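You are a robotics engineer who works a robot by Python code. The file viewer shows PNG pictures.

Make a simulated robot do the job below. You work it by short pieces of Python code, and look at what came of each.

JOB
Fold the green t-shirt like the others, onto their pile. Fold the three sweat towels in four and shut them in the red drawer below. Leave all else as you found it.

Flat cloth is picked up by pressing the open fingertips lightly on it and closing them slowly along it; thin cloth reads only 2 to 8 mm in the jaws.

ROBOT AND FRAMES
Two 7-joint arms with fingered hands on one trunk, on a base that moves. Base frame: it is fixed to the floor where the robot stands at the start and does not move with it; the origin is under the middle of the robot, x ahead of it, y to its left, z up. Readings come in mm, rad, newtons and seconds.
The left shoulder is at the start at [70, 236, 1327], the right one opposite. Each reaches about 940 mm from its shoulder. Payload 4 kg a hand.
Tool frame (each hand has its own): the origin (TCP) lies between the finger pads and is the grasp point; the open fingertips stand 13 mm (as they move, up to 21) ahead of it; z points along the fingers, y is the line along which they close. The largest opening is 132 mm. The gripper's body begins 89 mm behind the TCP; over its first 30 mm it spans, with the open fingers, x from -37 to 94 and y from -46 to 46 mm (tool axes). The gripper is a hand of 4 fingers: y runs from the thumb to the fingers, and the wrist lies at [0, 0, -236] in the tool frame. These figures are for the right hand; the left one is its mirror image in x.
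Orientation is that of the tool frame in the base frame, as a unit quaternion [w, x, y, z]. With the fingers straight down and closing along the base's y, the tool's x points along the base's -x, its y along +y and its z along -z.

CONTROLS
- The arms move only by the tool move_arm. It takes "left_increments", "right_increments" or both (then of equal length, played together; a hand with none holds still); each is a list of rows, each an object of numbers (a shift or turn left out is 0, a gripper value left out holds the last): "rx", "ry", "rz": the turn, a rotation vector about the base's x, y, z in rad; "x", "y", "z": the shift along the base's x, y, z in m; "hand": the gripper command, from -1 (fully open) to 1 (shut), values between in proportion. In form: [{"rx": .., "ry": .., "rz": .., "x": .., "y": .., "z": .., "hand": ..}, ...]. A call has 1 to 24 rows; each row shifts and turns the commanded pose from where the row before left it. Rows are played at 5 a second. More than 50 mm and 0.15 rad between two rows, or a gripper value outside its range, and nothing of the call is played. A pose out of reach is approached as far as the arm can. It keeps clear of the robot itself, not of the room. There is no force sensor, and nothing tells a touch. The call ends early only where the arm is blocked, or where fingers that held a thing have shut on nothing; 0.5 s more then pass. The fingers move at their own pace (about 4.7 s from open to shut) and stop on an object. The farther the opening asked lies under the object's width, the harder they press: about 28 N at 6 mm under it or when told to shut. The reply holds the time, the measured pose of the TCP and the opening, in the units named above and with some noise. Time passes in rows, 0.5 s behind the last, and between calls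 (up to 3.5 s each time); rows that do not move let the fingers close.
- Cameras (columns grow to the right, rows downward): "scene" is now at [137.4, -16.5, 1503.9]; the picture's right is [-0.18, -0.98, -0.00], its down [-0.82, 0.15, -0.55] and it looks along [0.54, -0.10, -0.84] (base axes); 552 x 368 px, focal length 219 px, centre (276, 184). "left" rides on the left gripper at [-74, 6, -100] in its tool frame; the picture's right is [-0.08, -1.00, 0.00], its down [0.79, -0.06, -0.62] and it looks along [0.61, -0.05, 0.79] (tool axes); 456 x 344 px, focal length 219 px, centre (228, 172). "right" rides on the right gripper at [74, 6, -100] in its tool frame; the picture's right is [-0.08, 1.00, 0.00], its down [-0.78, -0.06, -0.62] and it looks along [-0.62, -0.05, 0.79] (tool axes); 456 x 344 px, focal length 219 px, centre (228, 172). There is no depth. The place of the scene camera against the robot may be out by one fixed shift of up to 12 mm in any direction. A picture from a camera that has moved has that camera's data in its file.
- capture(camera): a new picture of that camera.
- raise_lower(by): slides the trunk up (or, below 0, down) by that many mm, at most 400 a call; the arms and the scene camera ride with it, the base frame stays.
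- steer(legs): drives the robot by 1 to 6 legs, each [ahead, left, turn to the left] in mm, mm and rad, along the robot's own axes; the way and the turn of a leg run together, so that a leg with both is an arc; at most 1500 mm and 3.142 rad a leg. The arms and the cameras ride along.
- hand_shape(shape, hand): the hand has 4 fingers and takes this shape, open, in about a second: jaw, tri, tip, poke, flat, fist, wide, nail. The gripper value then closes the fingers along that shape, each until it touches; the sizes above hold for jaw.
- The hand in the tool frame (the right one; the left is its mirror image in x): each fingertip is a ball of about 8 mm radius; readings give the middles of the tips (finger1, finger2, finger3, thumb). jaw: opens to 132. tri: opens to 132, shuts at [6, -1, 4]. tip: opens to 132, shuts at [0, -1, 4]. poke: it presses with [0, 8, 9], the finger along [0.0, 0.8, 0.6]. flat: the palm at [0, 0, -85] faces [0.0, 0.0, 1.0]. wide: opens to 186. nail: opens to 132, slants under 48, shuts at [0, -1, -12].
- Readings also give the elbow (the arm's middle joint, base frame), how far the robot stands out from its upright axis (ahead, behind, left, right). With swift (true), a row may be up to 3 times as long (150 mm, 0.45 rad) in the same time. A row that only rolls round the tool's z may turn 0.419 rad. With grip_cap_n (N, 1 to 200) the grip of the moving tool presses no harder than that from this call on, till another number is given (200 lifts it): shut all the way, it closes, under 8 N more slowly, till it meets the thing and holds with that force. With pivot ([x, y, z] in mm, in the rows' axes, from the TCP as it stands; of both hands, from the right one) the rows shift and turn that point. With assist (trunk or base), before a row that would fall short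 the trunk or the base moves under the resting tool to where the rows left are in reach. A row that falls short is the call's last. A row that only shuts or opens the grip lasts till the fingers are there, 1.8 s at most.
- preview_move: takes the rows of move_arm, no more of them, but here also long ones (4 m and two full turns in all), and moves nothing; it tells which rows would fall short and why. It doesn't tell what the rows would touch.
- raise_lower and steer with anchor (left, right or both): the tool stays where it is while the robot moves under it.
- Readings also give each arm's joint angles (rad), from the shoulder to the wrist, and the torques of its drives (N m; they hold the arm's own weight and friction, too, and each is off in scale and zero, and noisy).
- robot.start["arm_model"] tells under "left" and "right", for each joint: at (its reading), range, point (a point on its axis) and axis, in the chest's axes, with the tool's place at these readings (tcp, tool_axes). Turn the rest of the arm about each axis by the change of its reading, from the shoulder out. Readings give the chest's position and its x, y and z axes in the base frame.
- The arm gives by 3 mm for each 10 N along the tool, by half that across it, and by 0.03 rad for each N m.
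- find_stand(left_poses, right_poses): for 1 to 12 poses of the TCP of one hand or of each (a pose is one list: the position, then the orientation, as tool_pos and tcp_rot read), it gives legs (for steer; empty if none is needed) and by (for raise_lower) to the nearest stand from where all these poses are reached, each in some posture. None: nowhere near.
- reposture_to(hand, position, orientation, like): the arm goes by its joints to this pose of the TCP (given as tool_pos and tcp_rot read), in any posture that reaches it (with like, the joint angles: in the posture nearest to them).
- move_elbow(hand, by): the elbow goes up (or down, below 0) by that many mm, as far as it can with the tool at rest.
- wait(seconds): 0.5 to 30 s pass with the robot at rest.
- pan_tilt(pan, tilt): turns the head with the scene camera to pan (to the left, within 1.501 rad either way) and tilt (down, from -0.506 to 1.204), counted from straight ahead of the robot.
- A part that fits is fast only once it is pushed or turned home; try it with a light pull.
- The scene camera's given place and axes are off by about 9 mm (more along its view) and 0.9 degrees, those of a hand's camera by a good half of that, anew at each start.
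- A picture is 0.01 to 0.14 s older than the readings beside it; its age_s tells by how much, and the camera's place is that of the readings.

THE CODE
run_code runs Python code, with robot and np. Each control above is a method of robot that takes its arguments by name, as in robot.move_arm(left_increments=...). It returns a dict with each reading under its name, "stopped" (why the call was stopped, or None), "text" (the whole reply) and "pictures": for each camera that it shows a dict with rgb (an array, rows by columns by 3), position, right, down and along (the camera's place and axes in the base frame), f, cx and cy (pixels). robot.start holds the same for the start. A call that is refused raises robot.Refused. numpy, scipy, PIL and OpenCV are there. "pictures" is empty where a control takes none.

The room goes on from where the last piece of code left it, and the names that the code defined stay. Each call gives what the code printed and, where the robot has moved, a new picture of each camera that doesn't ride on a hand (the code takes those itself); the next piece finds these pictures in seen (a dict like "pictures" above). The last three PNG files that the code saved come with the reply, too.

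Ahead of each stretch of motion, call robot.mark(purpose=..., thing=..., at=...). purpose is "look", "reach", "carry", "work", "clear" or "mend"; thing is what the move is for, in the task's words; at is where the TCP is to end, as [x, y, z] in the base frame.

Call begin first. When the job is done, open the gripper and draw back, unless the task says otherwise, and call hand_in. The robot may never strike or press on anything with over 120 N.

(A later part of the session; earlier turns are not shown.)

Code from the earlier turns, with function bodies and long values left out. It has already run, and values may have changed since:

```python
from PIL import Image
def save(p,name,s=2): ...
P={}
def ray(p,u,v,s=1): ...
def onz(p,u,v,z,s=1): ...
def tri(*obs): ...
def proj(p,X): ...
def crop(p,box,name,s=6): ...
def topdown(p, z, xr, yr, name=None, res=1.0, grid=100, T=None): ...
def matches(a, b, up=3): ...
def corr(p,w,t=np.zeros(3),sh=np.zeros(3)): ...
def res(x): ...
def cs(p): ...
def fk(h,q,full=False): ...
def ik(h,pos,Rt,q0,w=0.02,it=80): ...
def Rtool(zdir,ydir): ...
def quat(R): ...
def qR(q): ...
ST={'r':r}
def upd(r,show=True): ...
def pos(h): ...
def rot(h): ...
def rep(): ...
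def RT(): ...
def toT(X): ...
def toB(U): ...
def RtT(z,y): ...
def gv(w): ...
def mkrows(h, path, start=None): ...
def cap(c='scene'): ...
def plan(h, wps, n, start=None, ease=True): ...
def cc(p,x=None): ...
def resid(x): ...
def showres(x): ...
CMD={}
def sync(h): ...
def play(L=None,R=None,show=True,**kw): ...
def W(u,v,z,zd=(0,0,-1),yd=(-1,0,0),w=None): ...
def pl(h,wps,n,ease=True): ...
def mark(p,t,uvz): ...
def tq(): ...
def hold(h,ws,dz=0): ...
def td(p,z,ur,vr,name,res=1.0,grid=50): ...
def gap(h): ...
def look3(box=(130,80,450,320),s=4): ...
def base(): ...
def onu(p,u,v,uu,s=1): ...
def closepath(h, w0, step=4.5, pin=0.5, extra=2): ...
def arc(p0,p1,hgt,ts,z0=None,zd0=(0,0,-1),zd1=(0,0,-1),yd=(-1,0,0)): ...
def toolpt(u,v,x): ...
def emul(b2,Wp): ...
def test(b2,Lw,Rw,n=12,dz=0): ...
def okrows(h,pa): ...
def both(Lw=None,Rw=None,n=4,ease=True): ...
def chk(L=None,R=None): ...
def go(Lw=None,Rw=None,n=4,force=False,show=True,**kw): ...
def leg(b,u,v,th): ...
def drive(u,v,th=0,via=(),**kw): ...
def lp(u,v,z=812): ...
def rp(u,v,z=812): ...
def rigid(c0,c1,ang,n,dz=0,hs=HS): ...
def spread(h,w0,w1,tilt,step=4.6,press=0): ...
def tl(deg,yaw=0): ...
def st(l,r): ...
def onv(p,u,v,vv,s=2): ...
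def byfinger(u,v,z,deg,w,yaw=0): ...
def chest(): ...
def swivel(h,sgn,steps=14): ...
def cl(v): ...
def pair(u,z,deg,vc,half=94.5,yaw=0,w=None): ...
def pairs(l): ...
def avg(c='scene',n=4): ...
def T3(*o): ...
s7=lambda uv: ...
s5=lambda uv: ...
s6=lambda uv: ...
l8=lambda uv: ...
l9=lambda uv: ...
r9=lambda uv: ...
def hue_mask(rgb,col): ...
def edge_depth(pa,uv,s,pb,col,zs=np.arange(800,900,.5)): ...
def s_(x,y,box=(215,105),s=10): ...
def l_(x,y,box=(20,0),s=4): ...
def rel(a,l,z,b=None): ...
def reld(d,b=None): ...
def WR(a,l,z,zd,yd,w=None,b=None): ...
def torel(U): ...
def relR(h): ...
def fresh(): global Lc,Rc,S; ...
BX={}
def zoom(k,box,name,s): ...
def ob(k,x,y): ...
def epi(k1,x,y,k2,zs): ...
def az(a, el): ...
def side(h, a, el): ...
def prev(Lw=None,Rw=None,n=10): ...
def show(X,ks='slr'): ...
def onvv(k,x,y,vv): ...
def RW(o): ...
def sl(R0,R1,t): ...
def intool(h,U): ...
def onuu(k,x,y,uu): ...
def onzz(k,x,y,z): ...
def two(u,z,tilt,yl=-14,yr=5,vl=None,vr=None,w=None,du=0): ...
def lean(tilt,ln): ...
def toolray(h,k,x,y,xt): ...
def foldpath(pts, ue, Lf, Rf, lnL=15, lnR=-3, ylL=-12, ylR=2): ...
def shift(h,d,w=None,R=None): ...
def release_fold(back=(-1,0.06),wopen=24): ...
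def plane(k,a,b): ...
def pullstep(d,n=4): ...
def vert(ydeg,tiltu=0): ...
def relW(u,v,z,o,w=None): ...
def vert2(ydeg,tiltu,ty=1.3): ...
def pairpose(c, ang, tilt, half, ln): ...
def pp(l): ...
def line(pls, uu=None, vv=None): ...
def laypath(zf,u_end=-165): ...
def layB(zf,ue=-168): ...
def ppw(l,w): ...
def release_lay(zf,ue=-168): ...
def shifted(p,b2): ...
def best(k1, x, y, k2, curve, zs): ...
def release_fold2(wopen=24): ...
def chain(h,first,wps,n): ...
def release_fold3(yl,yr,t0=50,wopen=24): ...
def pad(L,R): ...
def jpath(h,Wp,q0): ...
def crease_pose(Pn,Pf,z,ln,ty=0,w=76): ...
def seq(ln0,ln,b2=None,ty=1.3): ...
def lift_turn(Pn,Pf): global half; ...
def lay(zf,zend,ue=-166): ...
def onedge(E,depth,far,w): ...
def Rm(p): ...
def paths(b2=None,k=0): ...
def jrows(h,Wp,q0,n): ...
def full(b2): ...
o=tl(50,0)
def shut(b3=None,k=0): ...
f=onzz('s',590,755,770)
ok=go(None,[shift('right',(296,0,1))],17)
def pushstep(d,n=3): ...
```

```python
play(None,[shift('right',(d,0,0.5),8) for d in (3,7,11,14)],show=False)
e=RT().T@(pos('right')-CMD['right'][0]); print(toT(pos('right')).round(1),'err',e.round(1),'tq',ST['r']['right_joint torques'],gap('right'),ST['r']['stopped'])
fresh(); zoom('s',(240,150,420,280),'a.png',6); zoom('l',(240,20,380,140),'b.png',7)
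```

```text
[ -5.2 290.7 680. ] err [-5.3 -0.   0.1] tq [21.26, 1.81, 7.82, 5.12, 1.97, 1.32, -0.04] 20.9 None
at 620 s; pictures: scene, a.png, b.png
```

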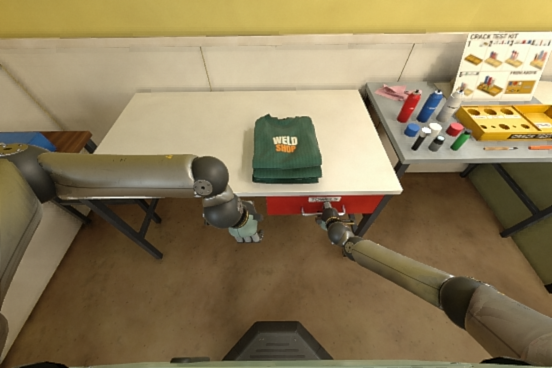

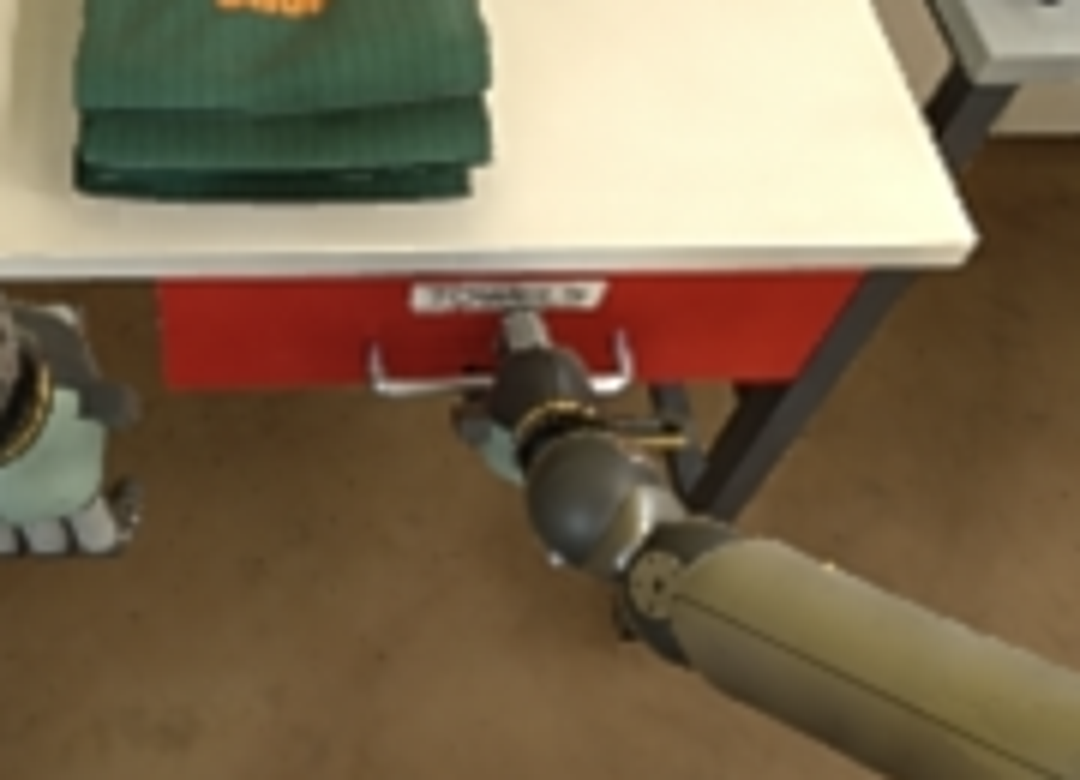

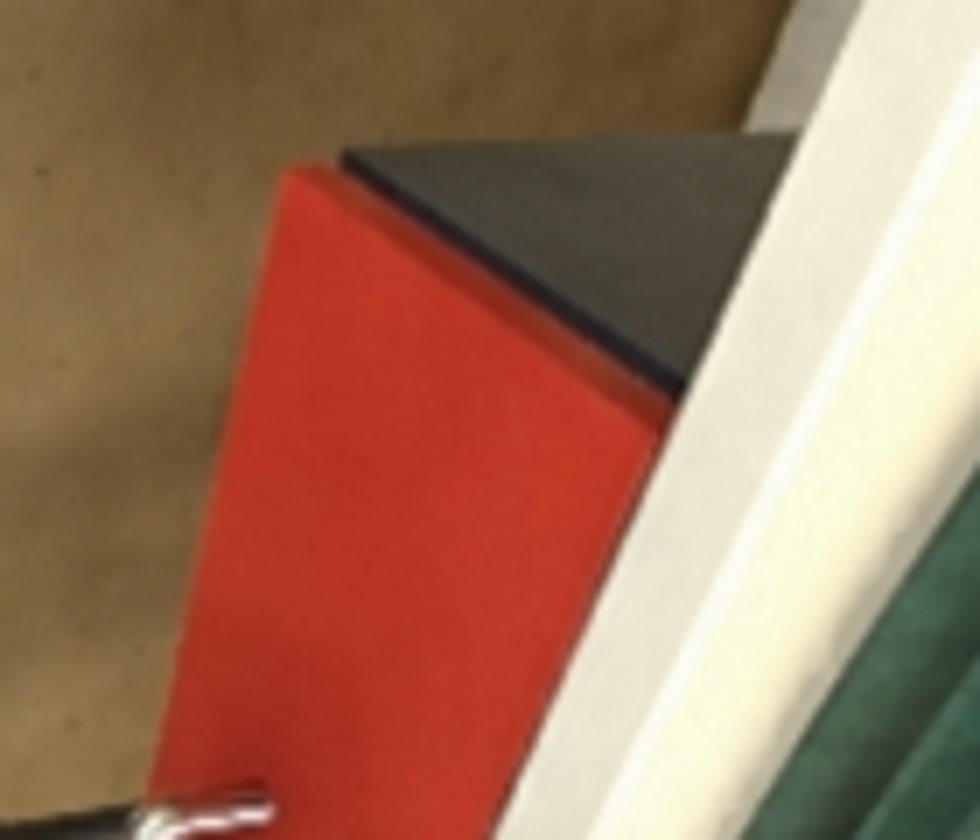

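```python
print('bar',onzz('s',440,385,687))
P['l_shut']=P['l']
mark('clear','red drawer handle',(-200,280,830))
R1=[W(u,290.7,z,w=w,**o) for u,z,w in ((-7,680,13),(-12,680,19),(-17,680.5,25),(-21,681.5,31),(-23,683,34))]
p5=np.array([-23,290.7,683.])
R2=[W(*(p5-d*np.array(o['zd'])),w=34,**o) for d in (8,22,42)]
Rall=chain('right',R1+R2,[W(-130,286,772,w=70,**o),W(-200,280,830,w=110,**tl(46,0))],7)
Lall=hold('left',[None]*8)+hold('left',[45,60,75,90,105,110,110])
Lall,Rall=pad(Lall,Rall)
if chk(Lall,Rall): play(Lall,Rall,grip_cap_n=200)
fresh(); zoom('s',(200,80,440,280),'a.png',5); zoom('l',(240,20,380,140),'b.png',7); zoom('r',(0,0,456,344),'c.png',2)
```

```text
bar [-32. 344. 687.]
t 624.0 stop None base [11.0, 167.7, -0.107] chest z 1324.0
  left uvz [-193.   567.2  912.5] w 81.2 z [ 0.34 -0.16 -0.93] y [-0.94  0.01 -0.34] q [ 1.32  0.57 -1.69  2.13 -1.26 -0.66 -0.14]
  right uvz [-200.8  280.2  829.3] w 108.4 z [ 0.72  0.   -0.69] y [-0.69 -0.   -0.72] q [ 0.17  0.98 -1.29  2.15  0.74 -0.95 -2.38]
  err {'left': [0.0, -1.2, -0.2], 'right': [-0.8, 0.2, -0.7]}
at 624 s; pictures: scene, a.png, b.png, c.png
```

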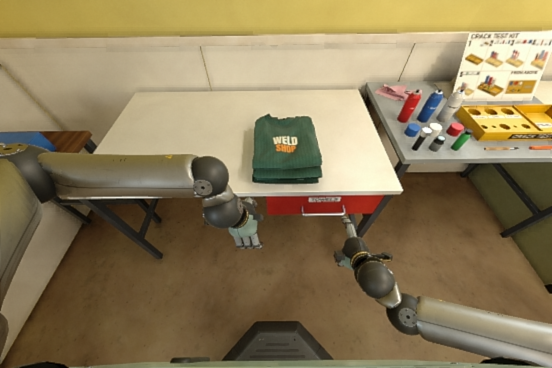

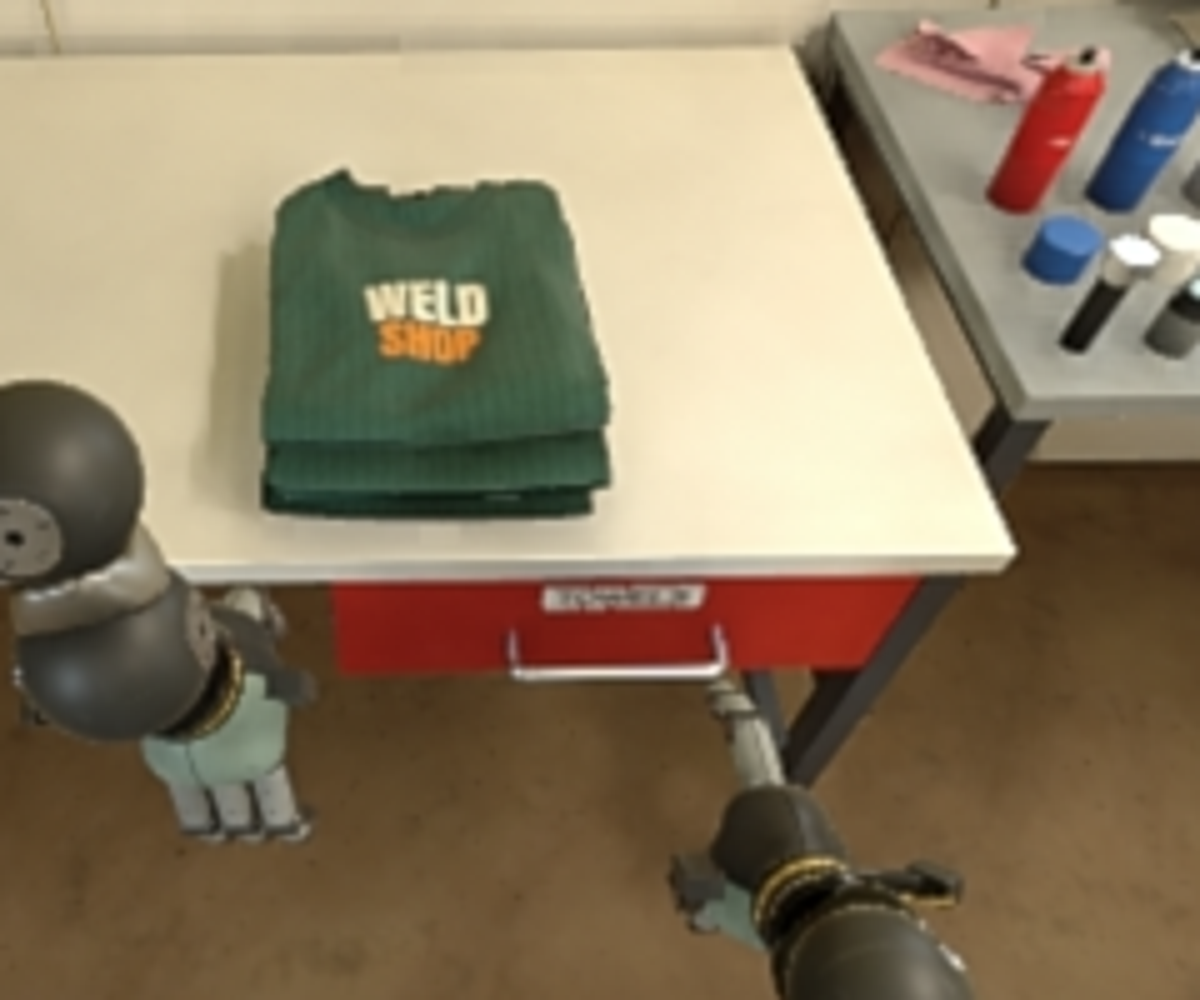

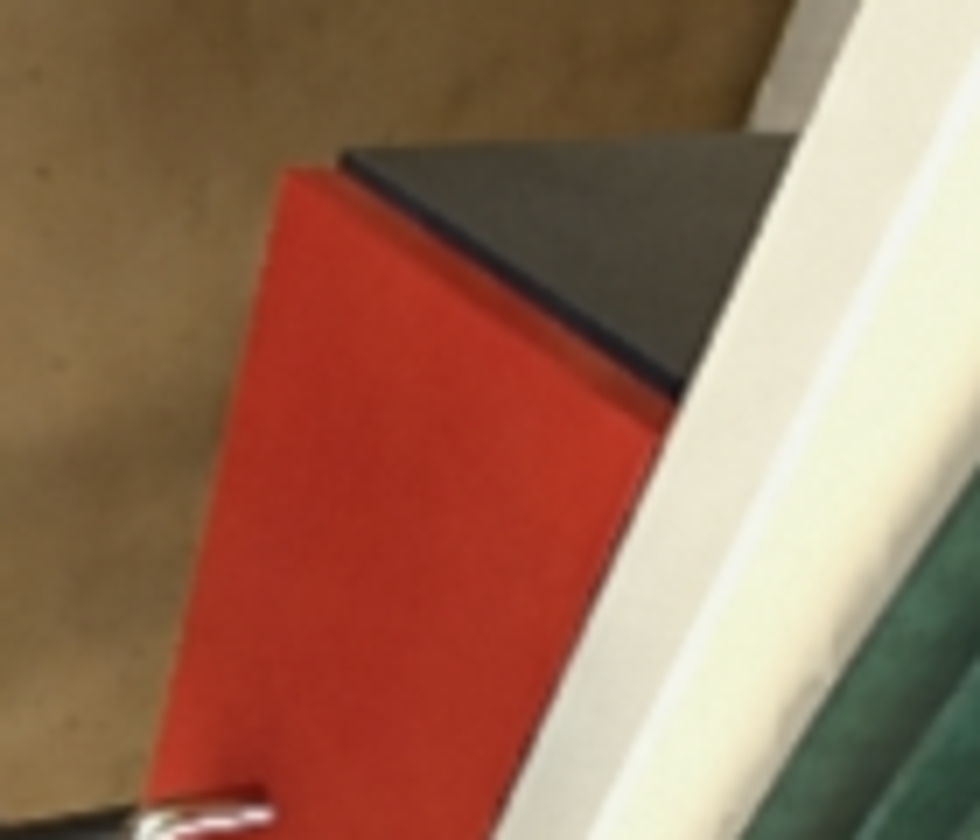

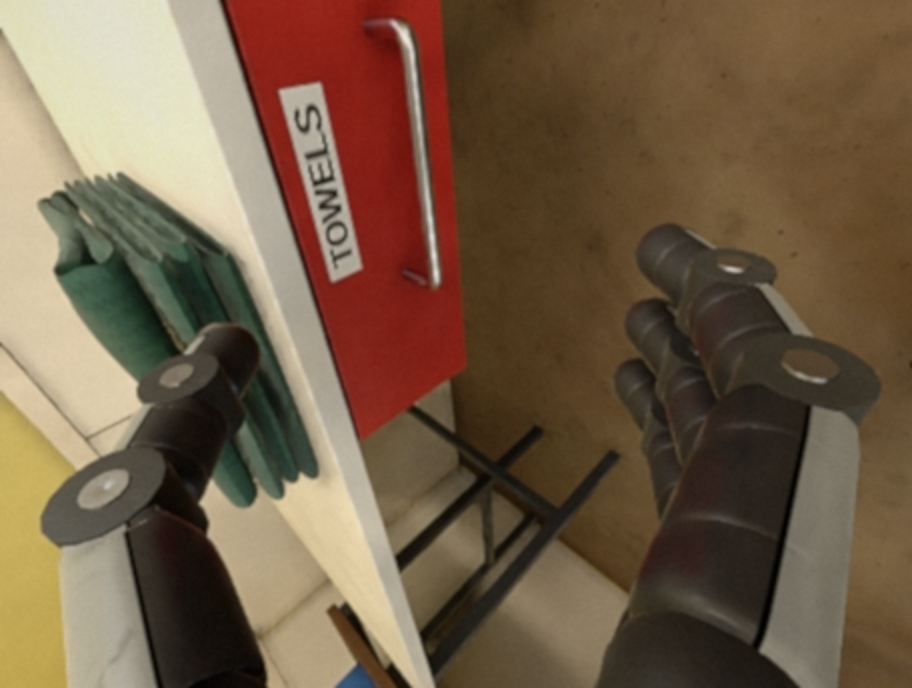

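```python
p0=dict(robot.start['pictures']['scene']); p0['cam']='scene'
P['s0']=p0; BX['s0']=((0,0),1)
a=Image.fromarray(p0['rgb']).resize((1104,736),Image.BICUBIC); b=Image.fromarray(P['s']['rgb']).resize((1104,736),Image.BICUBIC)
a.save('a.png'); b.save('b.png')
print('bar now',T3(ob('s',516,672),ob('r',435,285)),'front bottom left',T3(ob('s',340,675),ob('r',465,370)))
X=T3(ob('s',516,672),ob('r',435,285))[0]; q=proj(cc(p0),toB(X)); print(q)
im=Image.fromarray(p0['rgb']).crop((int(q[0])-30,int(q[1])-30,int(q[0])+70,int(q[1])+30)).resize((1000,600),Image.BICUBIC)
from PIL import ImageDraw
d=ImageDraw.Draw(im); cx,cy=(q[0]-int(q[0])+30.5)*10,(q[1]-int(q[1])+30.5)*10; d.ellipse((cx-6,cy-6,cx+6,cy+6),outline=(0,255,255),width=2); im.save('c.png')
```

```text
bar now (array([-29., 386., 688.]), [2.8, 2.8]) front bottom left (array([  3., 539., 629.]), [3.7, 3.7])
[254.582 195.524]
at 624 s; pictures: a.png, b.png, c.png
```

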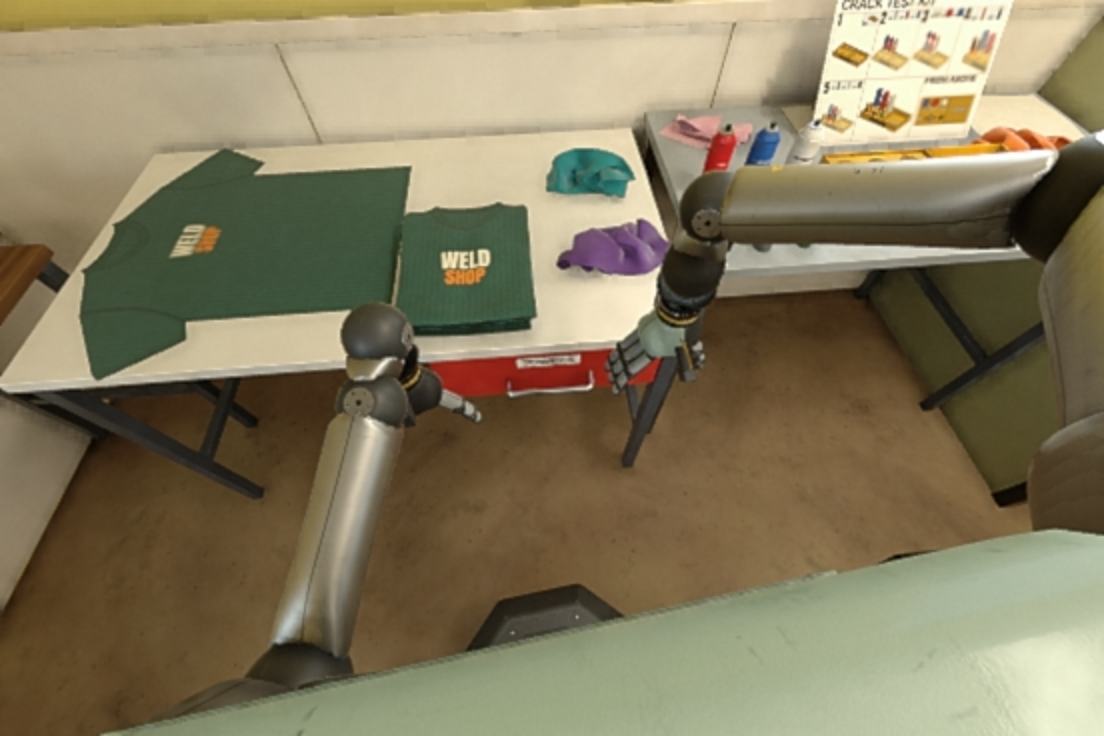

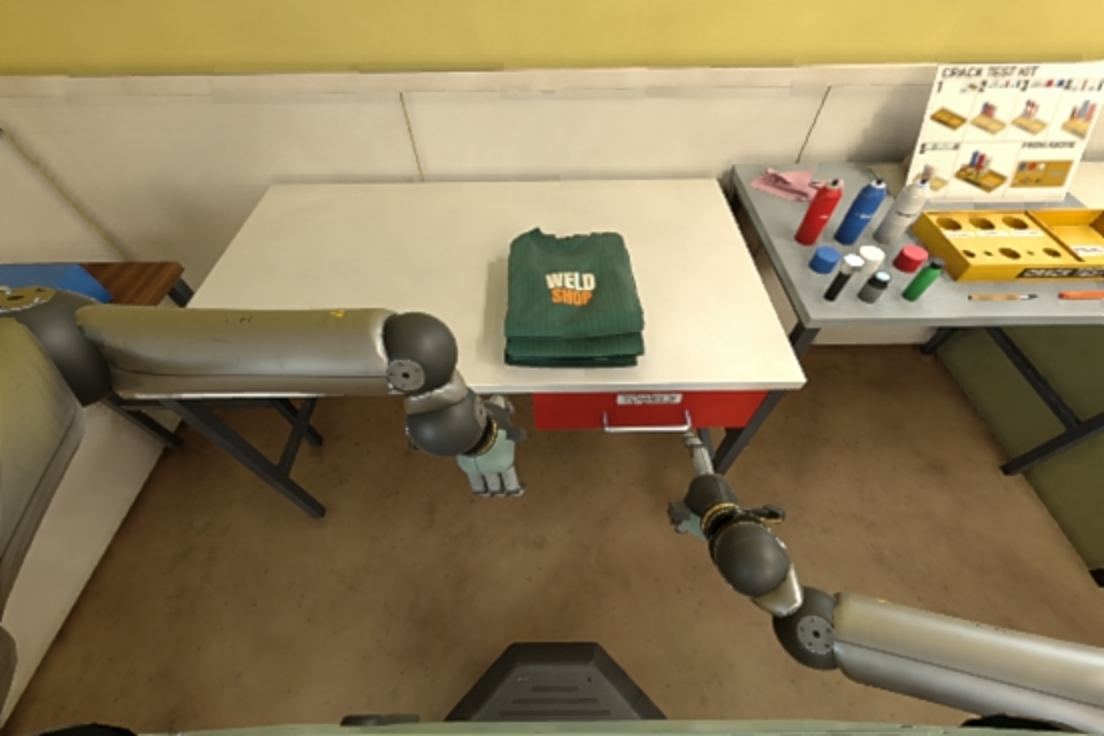

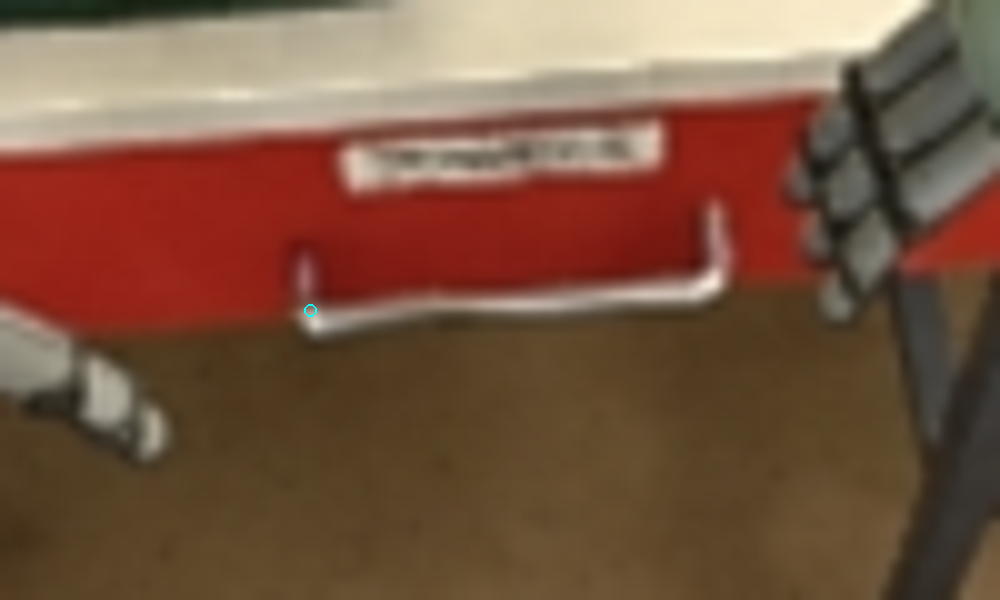

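Request:
hand_in()

```text
Handed in.
```

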